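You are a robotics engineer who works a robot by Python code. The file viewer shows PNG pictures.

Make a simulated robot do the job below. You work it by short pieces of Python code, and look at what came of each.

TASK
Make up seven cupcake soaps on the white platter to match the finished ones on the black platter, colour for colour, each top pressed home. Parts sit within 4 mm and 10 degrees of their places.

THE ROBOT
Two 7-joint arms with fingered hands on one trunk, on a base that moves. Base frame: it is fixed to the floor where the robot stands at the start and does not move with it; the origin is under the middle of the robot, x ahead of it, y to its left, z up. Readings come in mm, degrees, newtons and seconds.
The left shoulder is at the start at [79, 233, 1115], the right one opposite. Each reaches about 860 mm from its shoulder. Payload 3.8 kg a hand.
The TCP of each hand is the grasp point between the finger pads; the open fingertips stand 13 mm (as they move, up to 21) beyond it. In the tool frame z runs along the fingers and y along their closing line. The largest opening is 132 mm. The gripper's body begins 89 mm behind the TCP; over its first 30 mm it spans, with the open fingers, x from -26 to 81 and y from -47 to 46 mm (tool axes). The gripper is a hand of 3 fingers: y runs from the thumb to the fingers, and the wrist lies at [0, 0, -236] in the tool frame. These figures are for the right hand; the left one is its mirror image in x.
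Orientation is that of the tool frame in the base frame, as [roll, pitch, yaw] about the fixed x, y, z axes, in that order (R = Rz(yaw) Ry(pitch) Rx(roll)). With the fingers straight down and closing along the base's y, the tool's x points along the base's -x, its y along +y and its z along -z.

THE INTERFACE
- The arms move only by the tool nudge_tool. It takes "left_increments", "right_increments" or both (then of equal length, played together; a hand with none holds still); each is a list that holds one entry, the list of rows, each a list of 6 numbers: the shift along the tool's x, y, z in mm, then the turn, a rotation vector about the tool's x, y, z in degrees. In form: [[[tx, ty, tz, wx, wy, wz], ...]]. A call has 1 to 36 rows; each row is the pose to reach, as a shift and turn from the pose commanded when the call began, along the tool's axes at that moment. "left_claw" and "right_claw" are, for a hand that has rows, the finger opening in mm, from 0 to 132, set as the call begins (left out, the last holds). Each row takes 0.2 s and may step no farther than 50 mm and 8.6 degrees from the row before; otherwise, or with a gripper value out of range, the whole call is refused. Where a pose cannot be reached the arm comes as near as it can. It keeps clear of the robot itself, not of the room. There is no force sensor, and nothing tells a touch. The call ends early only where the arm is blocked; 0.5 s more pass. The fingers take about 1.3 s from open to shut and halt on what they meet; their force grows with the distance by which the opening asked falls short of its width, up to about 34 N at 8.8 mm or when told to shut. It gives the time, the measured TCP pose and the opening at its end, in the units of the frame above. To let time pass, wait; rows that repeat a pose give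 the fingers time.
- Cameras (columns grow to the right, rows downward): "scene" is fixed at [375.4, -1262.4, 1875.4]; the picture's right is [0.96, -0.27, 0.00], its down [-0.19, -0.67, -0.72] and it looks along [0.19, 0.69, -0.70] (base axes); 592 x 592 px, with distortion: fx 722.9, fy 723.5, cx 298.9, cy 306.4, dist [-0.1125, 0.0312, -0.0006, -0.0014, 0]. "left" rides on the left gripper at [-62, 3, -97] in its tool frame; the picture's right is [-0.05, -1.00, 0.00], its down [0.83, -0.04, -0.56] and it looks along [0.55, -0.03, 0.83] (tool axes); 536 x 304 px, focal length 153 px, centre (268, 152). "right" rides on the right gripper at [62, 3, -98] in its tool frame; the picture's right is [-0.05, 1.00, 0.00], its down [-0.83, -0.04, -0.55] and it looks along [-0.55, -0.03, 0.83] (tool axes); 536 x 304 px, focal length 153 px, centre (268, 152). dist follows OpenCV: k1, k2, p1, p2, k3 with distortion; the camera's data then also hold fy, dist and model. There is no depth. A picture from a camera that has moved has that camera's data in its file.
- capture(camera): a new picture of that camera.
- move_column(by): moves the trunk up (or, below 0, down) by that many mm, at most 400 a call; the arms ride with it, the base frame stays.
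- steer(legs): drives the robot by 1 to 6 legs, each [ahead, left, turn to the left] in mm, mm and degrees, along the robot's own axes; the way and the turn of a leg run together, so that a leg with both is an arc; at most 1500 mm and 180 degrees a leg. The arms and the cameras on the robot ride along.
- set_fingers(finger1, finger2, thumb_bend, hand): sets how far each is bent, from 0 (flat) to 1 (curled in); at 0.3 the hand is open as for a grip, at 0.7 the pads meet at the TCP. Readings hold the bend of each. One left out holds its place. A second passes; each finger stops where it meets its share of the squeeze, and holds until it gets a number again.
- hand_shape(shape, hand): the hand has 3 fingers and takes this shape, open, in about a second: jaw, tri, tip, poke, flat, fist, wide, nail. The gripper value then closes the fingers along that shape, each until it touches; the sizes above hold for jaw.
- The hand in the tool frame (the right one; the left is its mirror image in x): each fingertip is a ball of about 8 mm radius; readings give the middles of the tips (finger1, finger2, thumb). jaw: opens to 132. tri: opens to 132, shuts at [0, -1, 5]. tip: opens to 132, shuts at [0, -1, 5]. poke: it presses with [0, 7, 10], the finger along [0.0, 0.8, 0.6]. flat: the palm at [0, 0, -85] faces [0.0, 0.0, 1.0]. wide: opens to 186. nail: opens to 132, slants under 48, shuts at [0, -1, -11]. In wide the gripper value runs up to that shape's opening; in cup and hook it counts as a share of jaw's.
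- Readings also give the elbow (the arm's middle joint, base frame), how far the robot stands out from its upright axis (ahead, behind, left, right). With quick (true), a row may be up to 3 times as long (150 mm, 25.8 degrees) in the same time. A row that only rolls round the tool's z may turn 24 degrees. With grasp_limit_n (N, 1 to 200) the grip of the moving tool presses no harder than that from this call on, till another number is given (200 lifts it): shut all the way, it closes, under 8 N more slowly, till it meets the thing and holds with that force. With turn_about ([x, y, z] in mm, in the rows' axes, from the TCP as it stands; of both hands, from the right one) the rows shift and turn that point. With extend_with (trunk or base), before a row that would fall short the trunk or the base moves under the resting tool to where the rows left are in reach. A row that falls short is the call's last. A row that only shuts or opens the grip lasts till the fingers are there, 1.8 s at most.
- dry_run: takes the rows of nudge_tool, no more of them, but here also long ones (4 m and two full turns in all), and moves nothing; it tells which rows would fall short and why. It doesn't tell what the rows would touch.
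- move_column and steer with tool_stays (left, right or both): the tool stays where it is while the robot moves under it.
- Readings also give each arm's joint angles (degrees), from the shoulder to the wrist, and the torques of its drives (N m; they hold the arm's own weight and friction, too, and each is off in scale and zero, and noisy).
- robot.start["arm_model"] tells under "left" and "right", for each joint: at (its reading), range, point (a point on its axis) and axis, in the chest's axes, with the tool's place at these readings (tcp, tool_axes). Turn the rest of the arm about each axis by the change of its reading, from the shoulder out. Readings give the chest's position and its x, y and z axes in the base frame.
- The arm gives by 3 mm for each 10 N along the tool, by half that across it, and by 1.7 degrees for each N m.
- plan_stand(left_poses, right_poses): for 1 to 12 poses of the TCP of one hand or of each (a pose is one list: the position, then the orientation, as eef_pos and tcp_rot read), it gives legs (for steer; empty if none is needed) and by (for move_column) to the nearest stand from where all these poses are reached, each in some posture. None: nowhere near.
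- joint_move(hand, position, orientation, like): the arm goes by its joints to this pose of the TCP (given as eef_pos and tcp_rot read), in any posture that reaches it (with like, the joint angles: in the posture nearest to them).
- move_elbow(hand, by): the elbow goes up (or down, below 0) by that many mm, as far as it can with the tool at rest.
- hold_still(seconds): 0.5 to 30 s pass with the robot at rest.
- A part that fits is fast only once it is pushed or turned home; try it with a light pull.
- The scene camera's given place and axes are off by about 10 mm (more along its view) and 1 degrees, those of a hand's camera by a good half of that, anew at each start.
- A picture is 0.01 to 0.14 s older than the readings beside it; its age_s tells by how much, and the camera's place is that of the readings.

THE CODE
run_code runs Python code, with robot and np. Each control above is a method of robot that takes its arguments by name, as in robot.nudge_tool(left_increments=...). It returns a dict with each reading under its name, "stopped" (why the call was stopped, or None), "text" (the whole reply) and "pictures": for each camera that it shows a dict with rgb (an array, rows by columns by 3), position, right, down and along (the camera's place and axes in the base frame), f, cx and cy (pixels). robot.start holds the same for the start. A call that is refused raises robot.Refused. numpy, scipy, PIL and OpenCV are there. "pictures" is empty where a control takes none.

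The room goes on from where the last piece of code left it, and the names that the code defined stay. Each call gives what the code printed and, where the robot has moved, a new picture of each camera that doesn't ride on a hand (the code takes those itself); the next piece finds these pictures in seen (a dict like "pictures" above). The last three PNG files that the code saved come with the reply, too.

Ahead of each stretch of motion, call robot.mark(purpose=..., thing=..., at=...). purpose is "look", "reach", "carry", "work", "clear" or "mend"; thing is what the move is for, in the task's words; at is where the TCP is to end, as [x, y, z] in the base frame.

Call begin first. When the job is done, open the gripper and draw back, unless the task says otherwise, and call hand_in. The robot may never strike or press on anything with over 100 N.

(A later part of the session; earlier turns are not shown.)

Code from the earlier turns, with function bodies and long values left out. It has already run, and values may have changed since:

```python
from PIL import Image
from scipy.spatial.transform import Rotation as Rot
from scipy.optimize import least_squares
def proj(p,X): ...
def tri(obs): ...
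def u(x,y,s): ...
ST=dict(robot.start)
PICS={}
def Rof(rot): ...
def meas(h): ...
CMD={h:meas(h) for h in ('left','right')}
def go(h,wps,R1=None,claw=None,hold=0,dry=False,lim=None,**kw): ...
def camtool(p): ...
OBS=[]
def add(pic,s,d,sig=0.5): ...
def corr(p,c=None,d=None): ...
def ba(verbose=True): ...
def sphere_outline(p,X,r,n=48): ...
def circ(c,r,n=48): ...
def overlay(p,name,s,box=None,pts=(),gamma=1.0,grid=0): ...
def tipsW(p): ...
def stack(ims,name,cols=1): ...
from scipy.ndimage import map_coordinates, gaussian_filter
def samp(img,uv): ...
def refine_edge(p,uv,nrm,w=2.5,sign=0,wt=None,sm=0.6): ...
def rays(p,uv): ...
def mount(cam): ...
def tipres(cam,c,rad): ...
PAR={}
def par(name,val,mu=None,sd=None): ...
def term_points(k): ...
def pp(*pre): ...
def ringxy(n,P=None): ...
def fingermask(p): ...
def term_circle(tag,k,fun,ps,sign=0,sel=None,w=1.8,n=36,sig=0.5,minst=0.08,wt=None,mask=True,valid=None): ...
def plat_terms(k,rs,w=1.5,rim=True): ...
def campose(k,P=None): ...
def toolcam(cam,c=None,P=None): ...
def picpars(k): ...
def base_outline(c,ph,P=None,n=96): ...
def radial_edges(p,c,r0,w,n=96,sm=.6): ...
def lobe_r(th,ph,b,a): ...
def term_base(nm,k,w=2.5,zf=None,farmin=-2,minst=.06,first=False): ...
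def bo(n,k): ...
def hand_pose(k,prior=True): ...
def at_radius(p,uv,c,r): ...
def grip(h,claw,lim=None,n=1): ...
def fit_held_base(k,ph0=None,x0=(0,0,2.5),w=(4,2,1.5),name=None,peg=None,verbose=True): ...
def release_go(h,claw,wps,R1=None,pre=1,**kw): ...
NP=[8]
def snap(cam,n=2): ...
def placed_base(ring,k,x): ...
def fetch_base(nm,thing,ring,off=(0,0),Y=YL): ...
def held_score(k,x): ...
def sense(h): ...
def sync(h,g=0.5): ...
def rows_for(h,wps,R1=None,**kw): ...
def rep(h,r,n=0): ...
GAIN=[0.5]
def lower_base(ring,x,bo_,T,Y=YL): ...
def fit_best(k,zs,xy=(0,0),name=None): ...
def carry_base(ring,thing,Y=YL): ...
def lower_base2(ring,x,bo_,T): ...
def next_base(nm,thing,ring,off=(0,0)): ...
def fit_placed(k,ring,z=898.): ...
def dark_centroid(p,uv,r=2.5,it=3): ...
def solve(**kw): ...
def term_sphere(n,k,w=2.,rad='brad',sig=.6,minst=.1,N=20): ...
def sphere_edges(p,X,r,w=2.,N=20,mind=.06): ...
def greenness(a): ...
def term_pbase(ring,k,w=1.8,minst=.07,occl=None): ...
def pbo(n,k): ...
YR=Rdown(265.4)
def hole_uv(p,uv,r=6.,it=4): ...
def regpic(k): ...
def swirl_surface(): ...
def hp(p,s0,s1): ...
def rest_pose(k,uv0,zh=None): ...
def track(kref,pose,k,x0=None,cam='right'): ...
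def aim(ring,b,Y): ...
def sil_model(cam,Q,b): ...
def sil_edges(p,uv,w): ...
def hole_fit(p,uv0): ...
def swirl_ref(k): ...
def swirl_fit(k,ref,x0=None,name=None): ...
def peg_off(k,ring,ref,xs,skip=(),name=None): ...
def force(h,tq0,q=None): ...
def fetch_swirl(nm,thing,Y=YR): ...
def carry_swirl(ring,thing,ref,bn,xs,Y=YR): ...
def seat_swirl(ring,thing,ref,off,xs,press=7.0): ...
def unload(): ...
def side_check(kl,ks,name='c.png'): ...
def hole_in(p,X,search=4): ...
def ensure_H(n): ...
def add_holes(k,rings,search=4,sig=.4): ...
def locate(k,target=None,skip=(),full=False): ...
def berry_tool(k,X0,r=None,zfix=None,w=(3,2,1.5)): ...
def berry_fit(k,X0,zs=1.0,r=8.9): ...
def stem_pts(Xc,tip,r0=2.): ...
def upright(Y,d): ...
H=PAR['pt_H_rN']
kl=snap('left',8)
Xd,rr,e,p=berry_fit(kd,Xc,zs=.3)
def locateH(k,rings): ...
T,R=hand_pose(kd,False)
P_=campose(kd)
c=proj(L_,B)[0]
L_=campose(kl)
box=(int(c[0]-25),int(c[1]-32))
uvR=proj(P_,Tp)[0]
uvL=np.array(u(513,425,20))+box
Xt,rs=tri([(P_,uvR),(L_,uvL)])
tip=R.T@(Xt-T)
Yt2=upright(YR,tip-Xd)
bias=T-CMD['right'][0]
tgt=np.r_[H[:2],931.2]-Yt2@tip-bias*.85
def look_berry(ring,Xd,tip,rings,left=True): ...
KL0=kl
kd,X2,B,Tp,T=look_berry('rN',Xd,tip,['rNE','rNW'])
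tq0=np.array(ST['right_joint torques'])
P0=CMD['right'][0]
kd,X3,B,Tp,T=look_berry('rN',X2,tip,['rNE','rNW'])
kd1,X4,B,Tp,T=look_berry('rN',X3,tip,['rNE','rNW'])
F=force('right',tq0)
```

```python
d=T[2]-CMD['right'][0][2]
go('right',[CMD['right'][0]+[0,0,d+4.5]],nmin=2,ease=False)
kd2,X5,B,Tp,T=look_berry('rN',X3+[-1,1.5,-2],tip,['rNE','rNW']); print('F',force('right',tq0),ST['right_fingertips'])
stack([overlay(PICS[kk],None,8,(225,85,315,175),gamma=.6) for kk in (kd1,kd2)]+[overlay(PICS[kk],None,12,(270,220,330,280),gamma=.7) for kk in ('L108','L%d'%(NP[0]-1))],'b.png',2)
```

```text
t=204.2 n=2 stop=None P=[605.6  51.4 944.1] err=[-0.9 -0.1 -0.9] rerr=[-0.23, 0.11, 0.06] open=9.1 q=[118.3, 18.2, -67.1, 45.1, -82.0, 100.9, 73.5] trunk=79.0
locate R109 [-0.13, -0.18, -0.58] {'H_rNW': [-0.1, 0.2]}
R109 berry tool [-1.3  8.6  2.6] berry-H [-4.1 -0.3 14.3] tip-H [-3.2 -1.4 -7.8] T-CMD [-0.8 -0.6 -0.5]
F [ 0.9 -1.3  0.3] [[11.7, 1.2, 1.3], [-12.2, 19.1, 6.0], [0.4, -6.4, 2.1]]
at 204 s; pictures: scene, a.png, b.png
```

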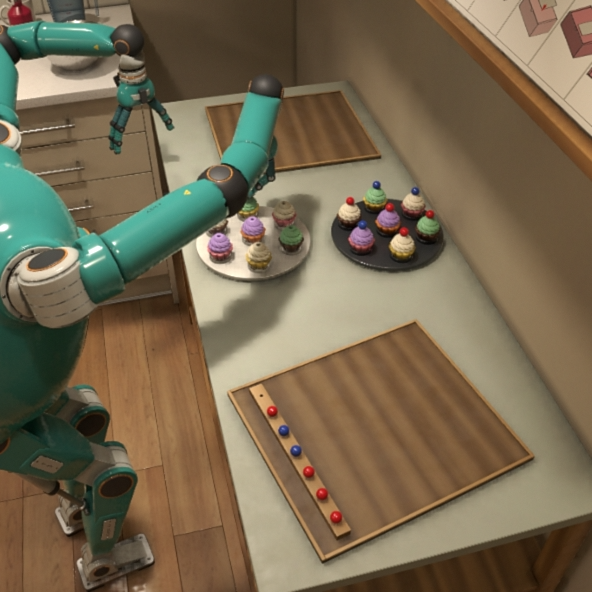

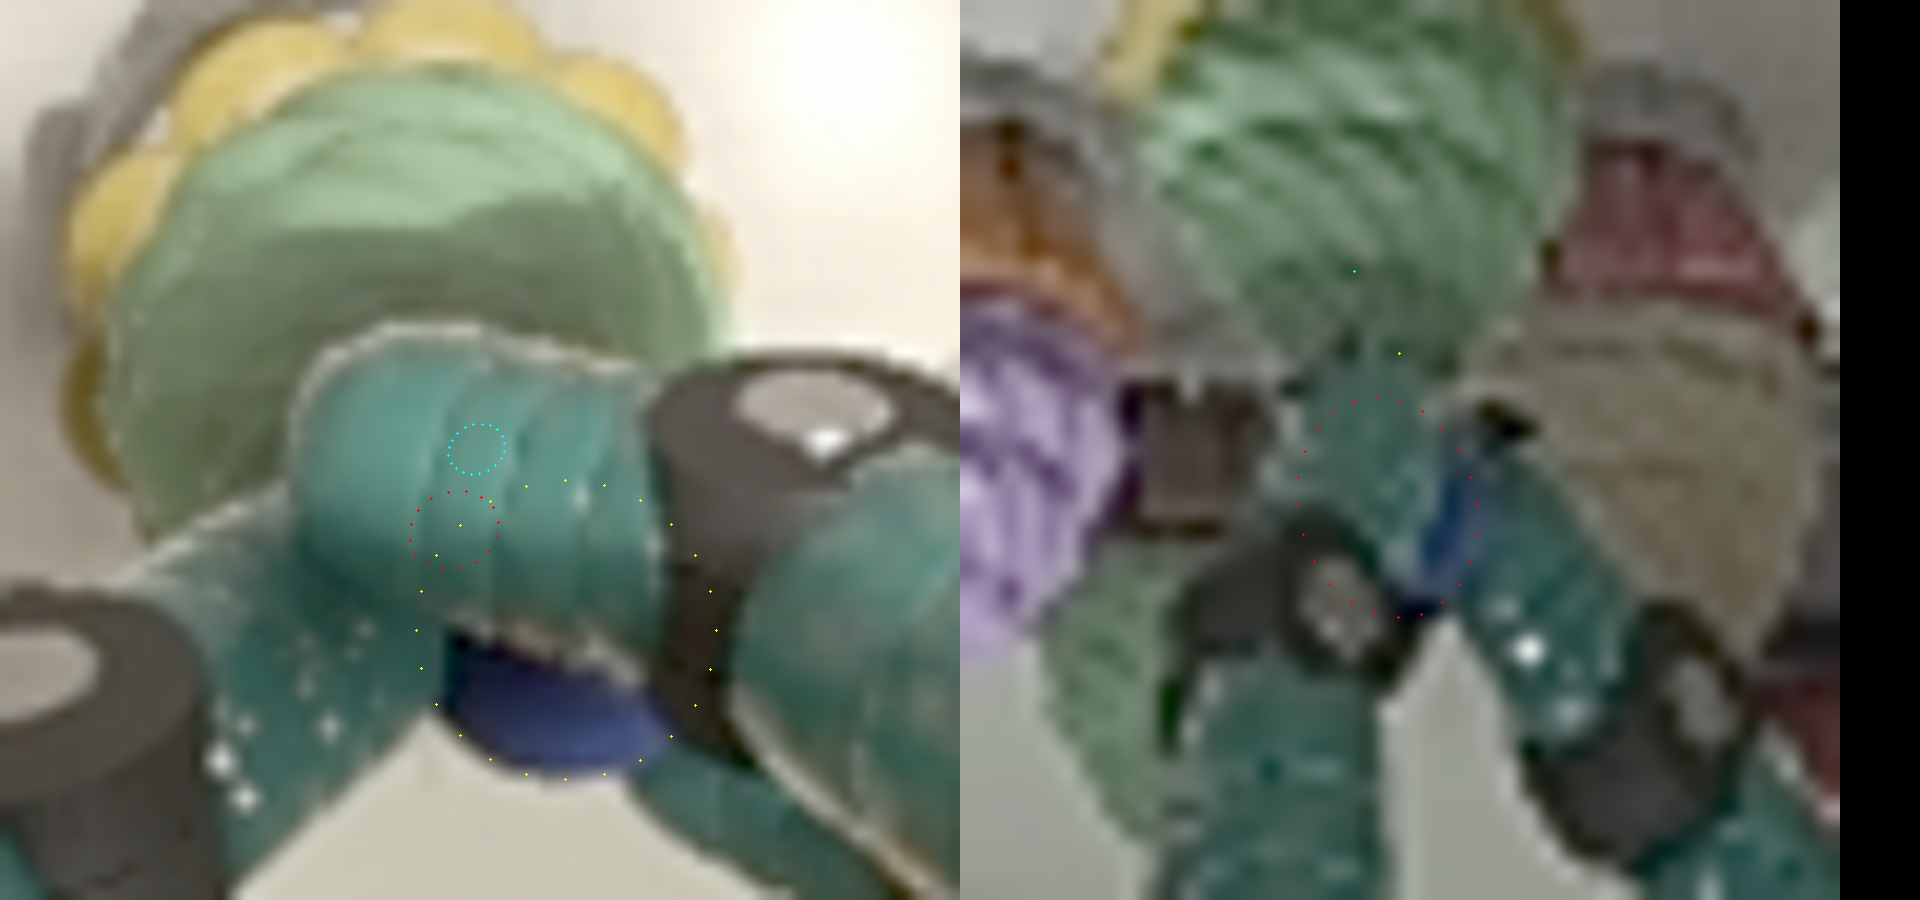

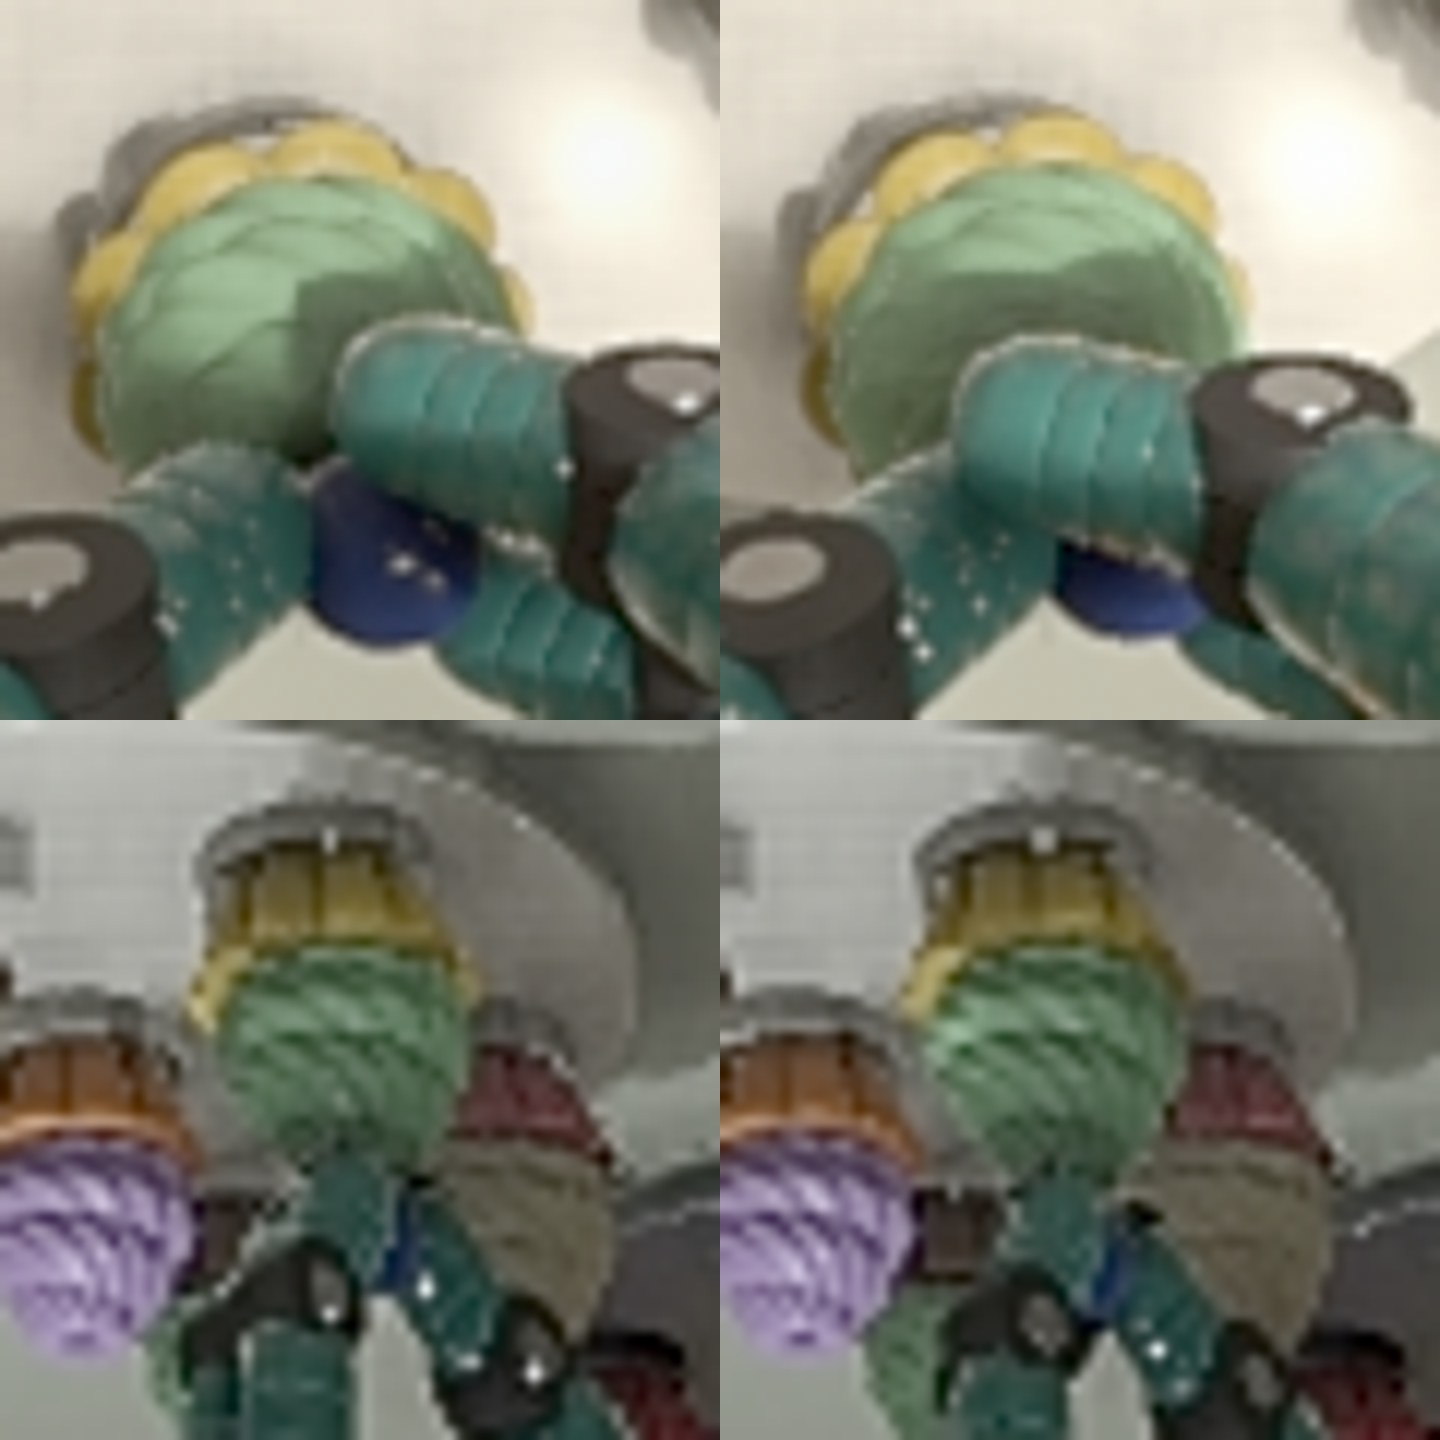

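```python
import inspect
np.set_printoptions(precision=2,suppress=True)
kr=snap('right',3); kl=snap('left',8); ks=snap('scene',4)
print(kr,kl,ks)
ims=[overlay(PICS[kr],None,2,gamma=.6),overlay(PICS[kl],None,2,gamma=.6)]
stack(ims,'a.png',1)
overlay(PICS[kl],'b.png',8,(200,170,370,304),gamma=.65)
overlay(PICS[ks],'c.png',2,gamma=.8)
```

```text
R111 L112 S113
at 204 s; pictures: a.png, b.png, c.png
```

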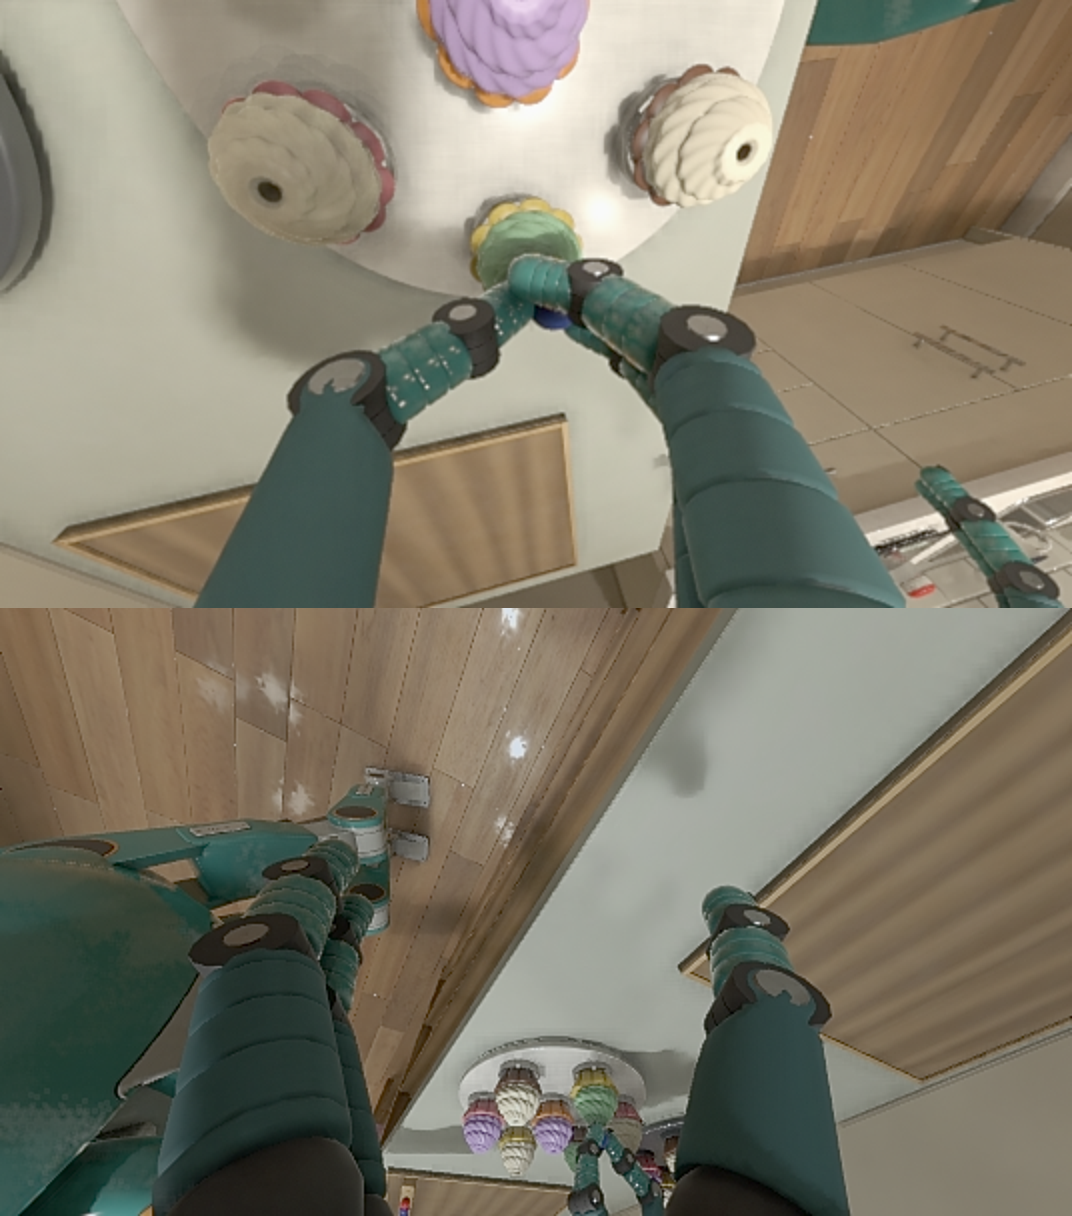

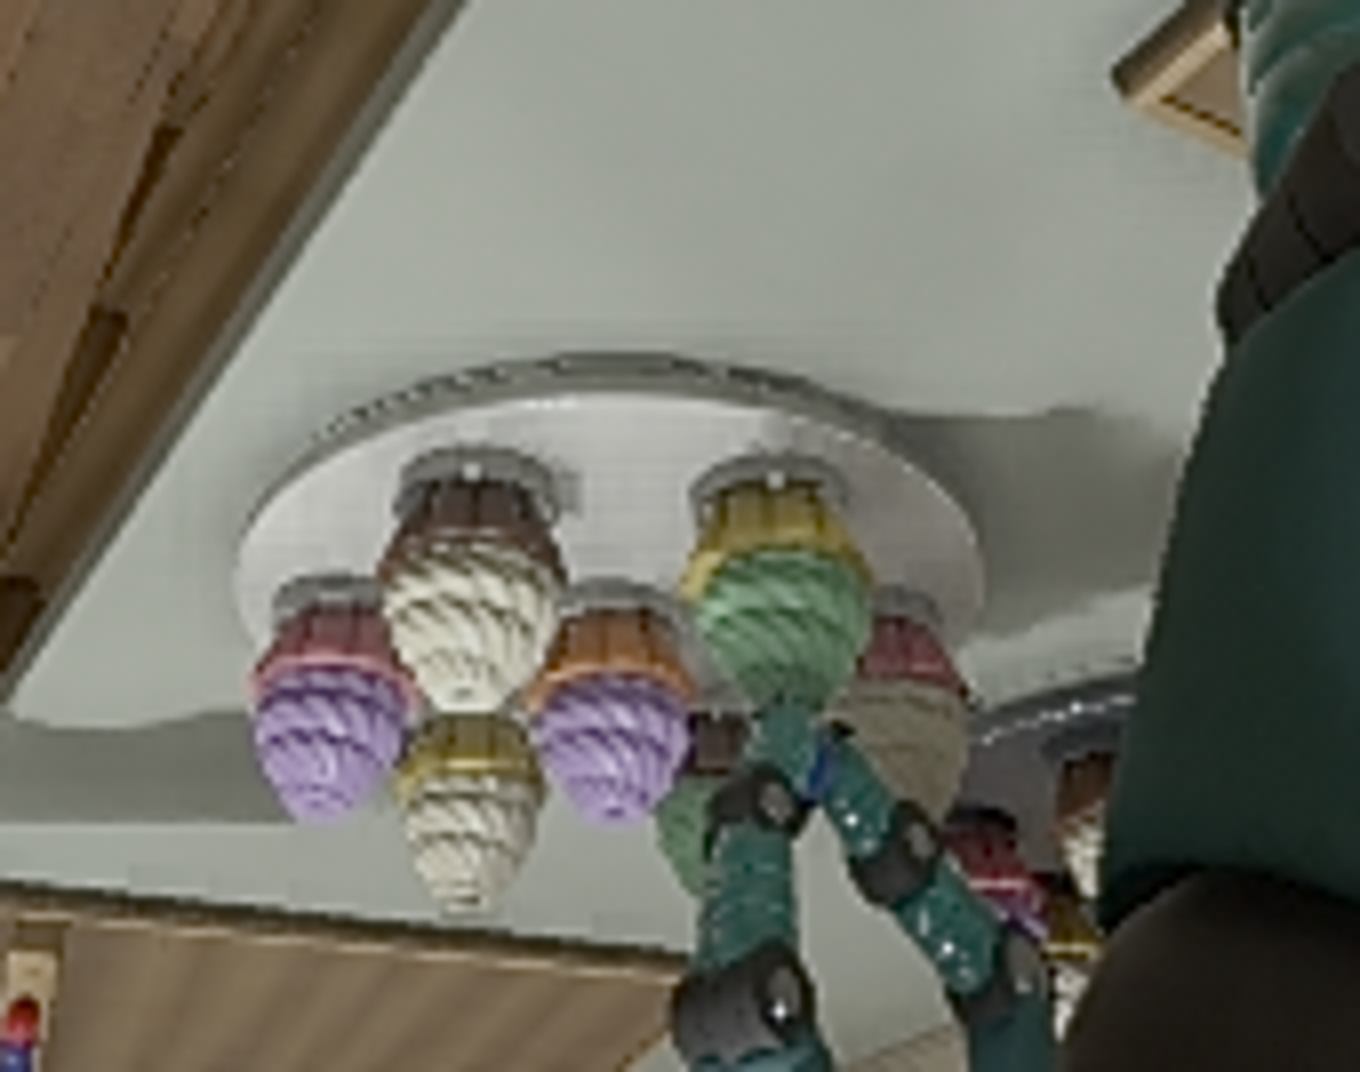

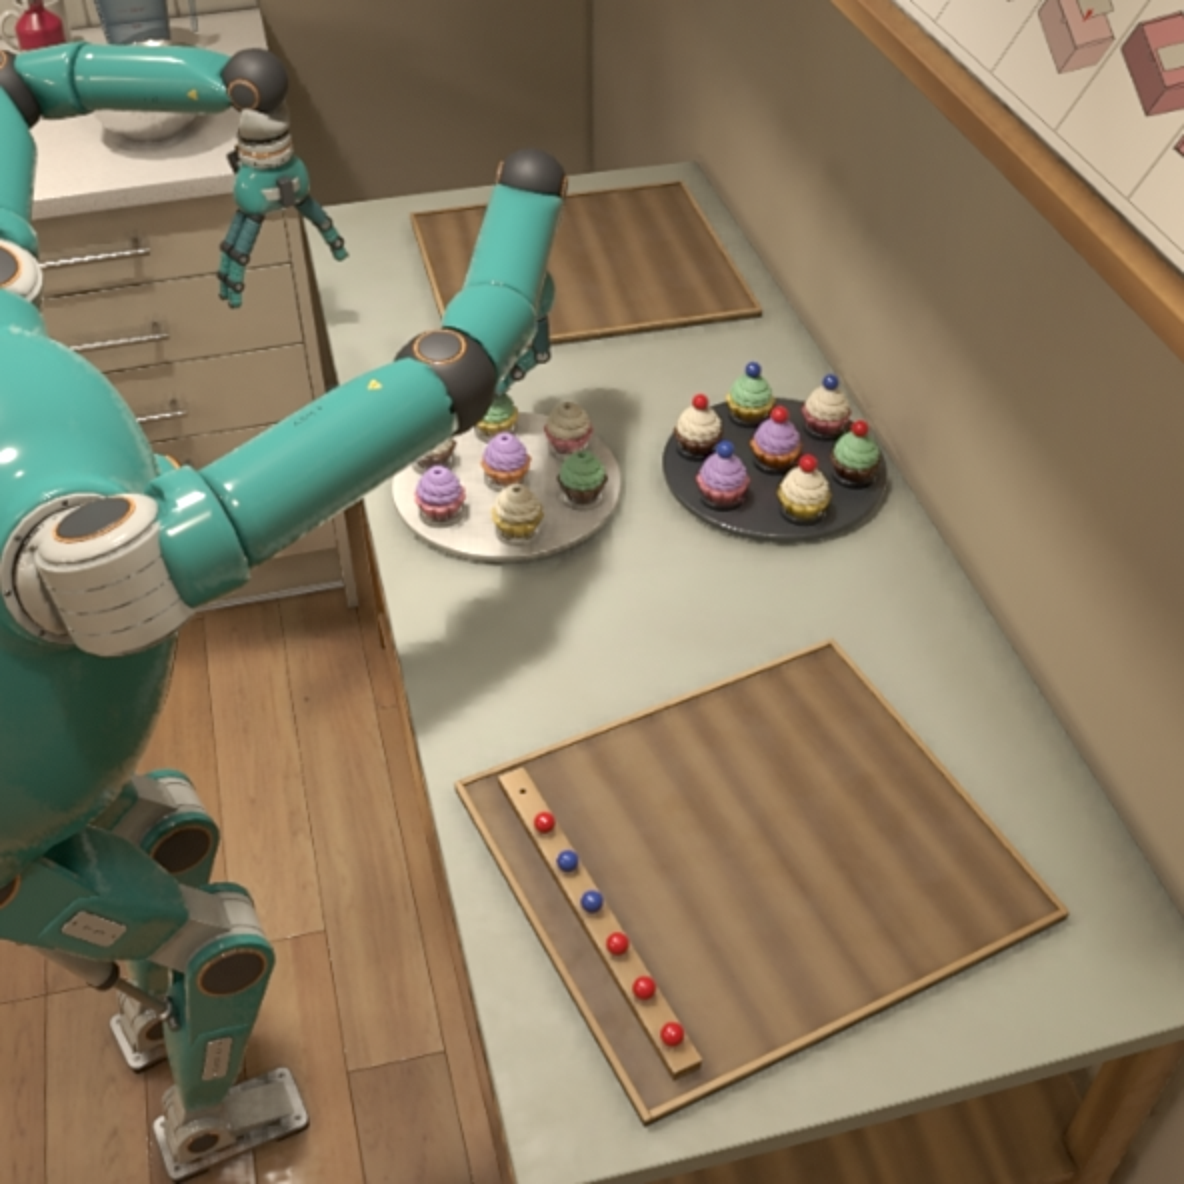

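```python
robot.mark(purpose='clear',thing='blue berry on the green top',at=[604,40,975])
GAIN[0]=0
P0=CMD['right'][0].copy()
go('right',[P0+[1.,0,-2.0]],nmin=1)
P0=CMD['right'][0].copy()
release_go('right',36,[P0+[0,0,14],[604,44,972]],YR,pre=2,blend=5)
kr=snap('right',3); kl=snap('left',8)
overlay(PICS[kr],'a.png',3,gamma=.6)
overlay(PICS[kl],'b.png',8,(200,170,370,304),gamma=.65)
```

```text
t=204.7 n=1 stop=None P=[606.08  51.72 942.57] err=[-1.42  0.17 -0.44] rerr=[0.02, 0.08, 0.03] open=8.7 q=[118.1, 18.2, -67.1, 45.1, -82.0, 100.8, 73.5] trunk=79.0
t=206.9 n=4 stop=None P=[602.21  43.   971.47] err=[-1.79 -1.   -0.53] rerr=[0.02, 0.17, 0.06] open=36.1 q=[120.7, 24.0, -68.8, 61.2, -86.2, 99.1, 83.6] trunk=79.0
at 207 s; pictures: scene, a.png, b.png
```

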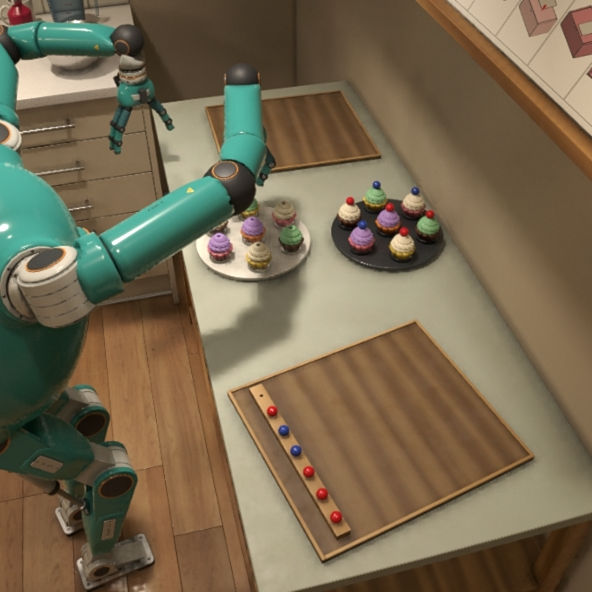

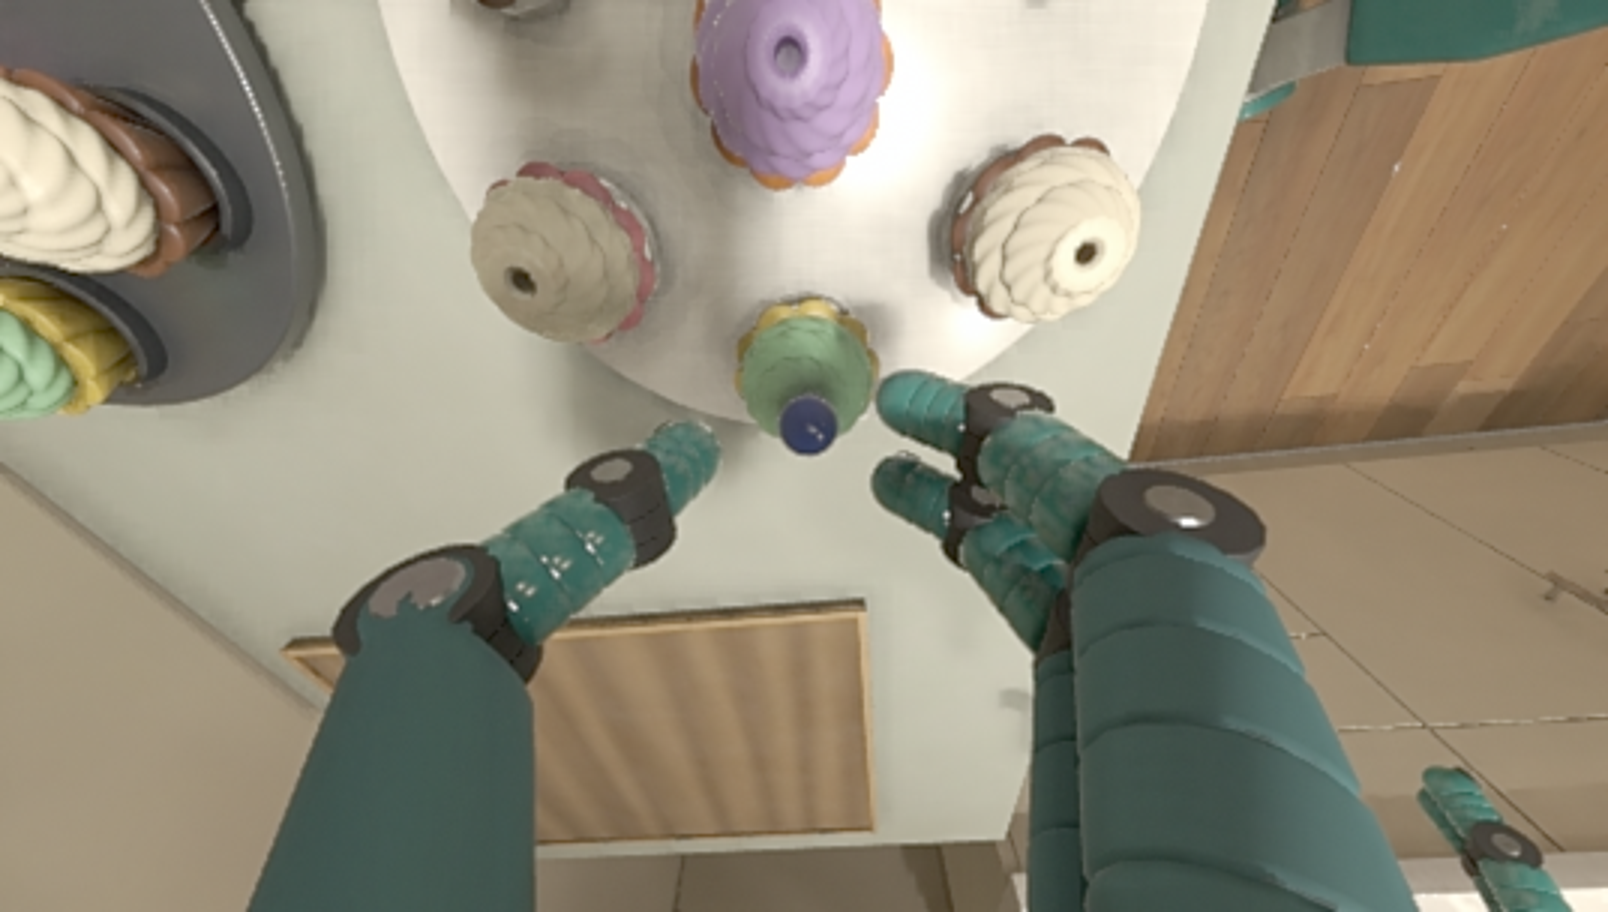

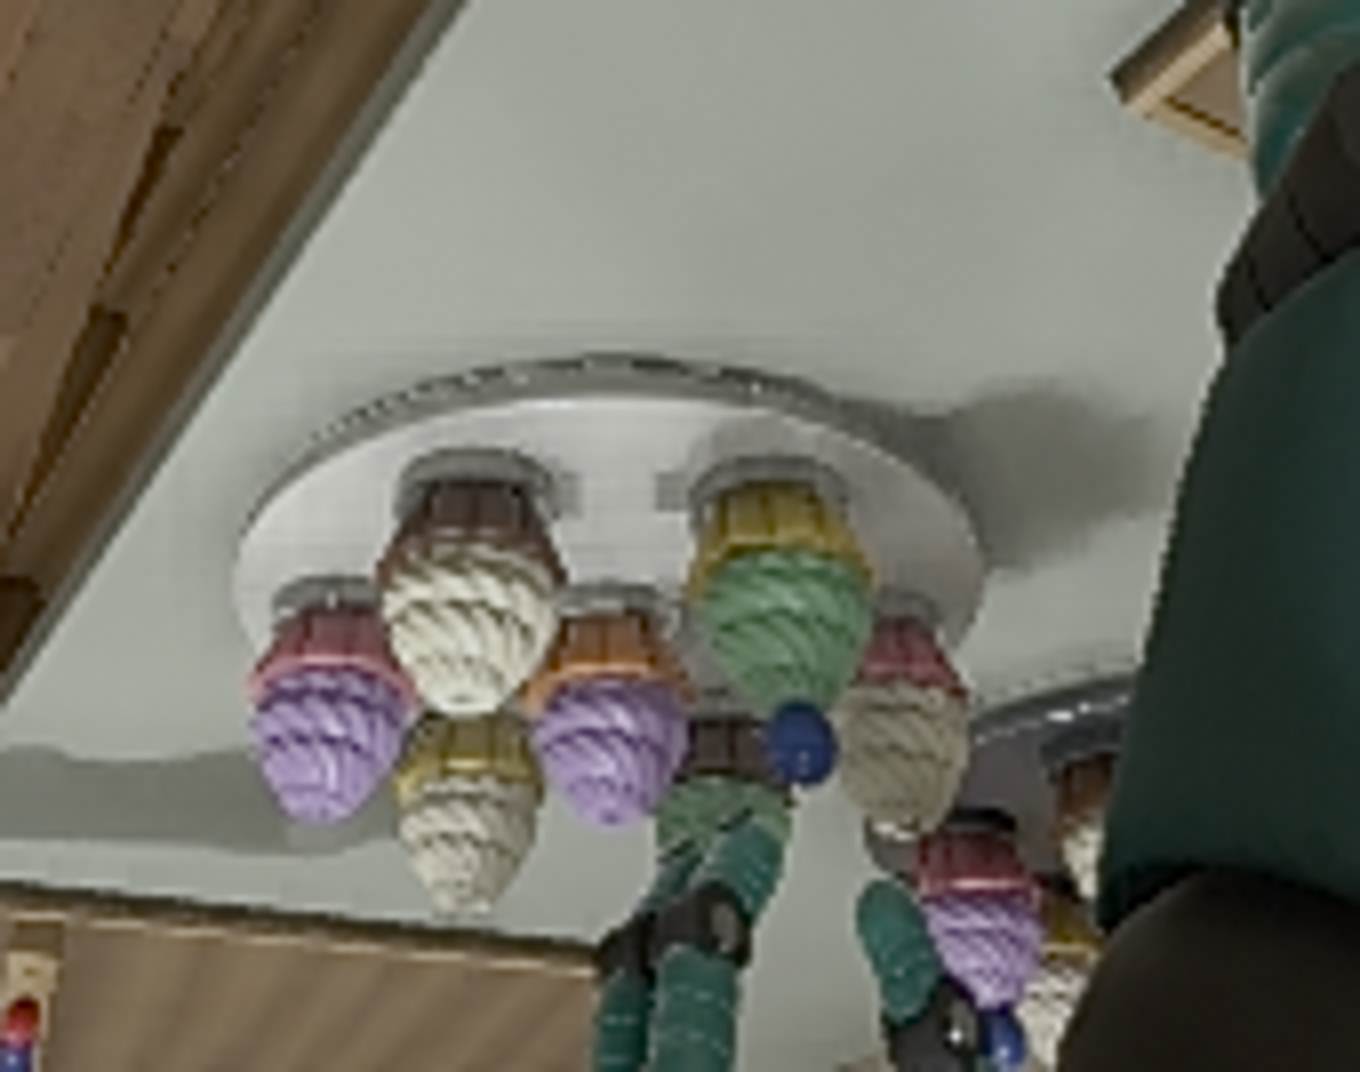

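```python
locateH(kr,['rNE','rc','rNW'])
PAR['d_'+kl]=PAR['d_'+KL0].copy(); PICS[kl].update({n:PICS[KL0][n] for n in('position','right','down','along')})
H=PAR['pt_H_rN']; B=np.r_[H[:2],939.0]
P_=campose(kr); L_=campose(kl); c=proj(P_,B)[0]; cl=proj(L_,B)[0]
ims=[overlay(P_,None,14,(c[0]-30,c[1]-45,c[0]+30,c[1]+15),[proj(P_,sphere_outline(P_,B,8.9,24)),pbo('rN',kr)[::2]],gamma=.6),
 overlay(L_,None,16,(cl[0]-26,cl[1]-42,cl[0]+26,cl[1]+10),[proj(L_,sphere_outline(L_,B,8.9,24)),pbo('rN',kl)[::2]],gamma=.6)]
stack(ims,'a.png',2)
```

```text
locate R114 [-0.24, 0.43, 0.08] {'H_rNE': [0.1, 0.1], 'H_rc': [-0.0, -1.4], 'H_rNW': [-0.0, -0.1]}
at 207 s; pictures: a.png
```

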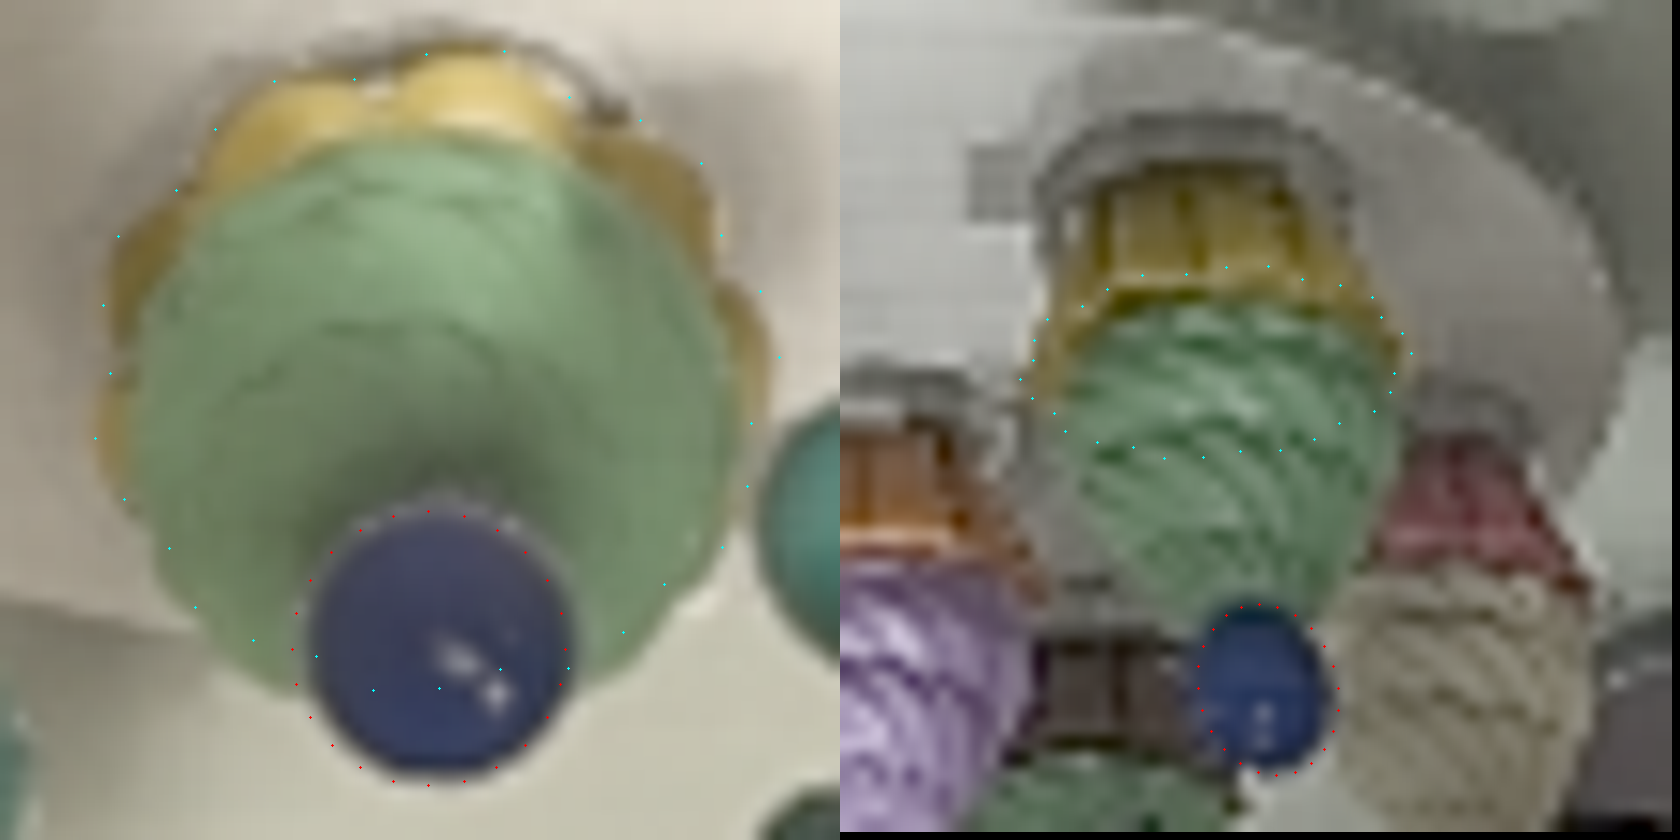

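```python
import cv2
print([k for k in PICS if int(''.join(c for c in k if c.isdigit()) or 0)>=98])
def align(ka,kb,box,mask=None):
    A=PICS[ka]['rgb'].astype(np.float32).mean(2); B=PICS[kb]['rgb'].astype(np.float32).mean(2)
    x0,y0,x1,y1=box
    from scipy.ndimage import map_coordinates as mc
    yy,xx=np.mgrid[y0:y1,x0:x1]
    a=gaussian_filter(A,.6)[y0:y1,x0:x1]; Bs=gaussian_filter(B,.6)
    s=least_squares(lambda x:(mc(Bs,[yy+x[1],xx+x[0]],order=3)*x[2]+x[3]-a).ravel(),[0,0,1,0],loss='soft_l1',f_scale=5,diff_step=None,x_scale=[1,1,.1,10])
    return s.x[:2]
for ka in [k for k in PICS if k[0]=='L' and k[1:].isdigit() and int(k[1:])>=100]:
    ref=align(ka,kl,(246,230,272,260)); ref2=align(ka,kl,(228,245,250,275))
    print(ka,'ref',ref,ref2,'green',align(ka,kl,(287,237,309,252))-ref,'baseflute',align(ka,kl,(287,230,309,240))-ref)
ims=[overlay(PICS[k],None,12,(275,220,325,285),gamma=.6) for k in [k for k in PICS if k[0]=='L' and k[1:].isdigit() and int(k[1:])>=100][-6:]]
stack(ims,'a.png',3)
```

```text
['S98', 'L99', 'R100', 'L101', 'S102', 'R103', 'L104', 'R105', 'L106', 'R107', 'L108', 'R109', 'L110', 'R111', 'L112', 'S113', 'R114', 'L115']
L101 ref [-0.11  0.14] [-0.02  0.08] green [ 0.08 -0.03] baseflute [-0.06 -0.18]
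L104 ref [-0.04  0.02] [-0.    0.03] green [-0.01 -0.34] baseflute [-0.2  -0.01]
L106 ref [-0.04  0.07] [-0.02  0.1 ] green [ 0.04 -0.07] baseflute [ 0.04 -0.05]
L108 ref [-0.19  0.1 ] [-0.06  0.05] green [0.07 0.35] baseflute [-0.13 -0.05]
L110 ref [-0.1   0.17] [-0.04  0.24] green [ 0.1  -0.02] baseflute [ 0.09 -0.05]
L112 ref [-0.1   0.19] [-0.01  0.04] green [ 0.1  -0.04] baseflute [ 0.06 -0.04]
L115 ref [0. 0.] [0. 0.] green [0. 0.] baseflute [0. 0.]
at 207 s; pictures: a.png
```

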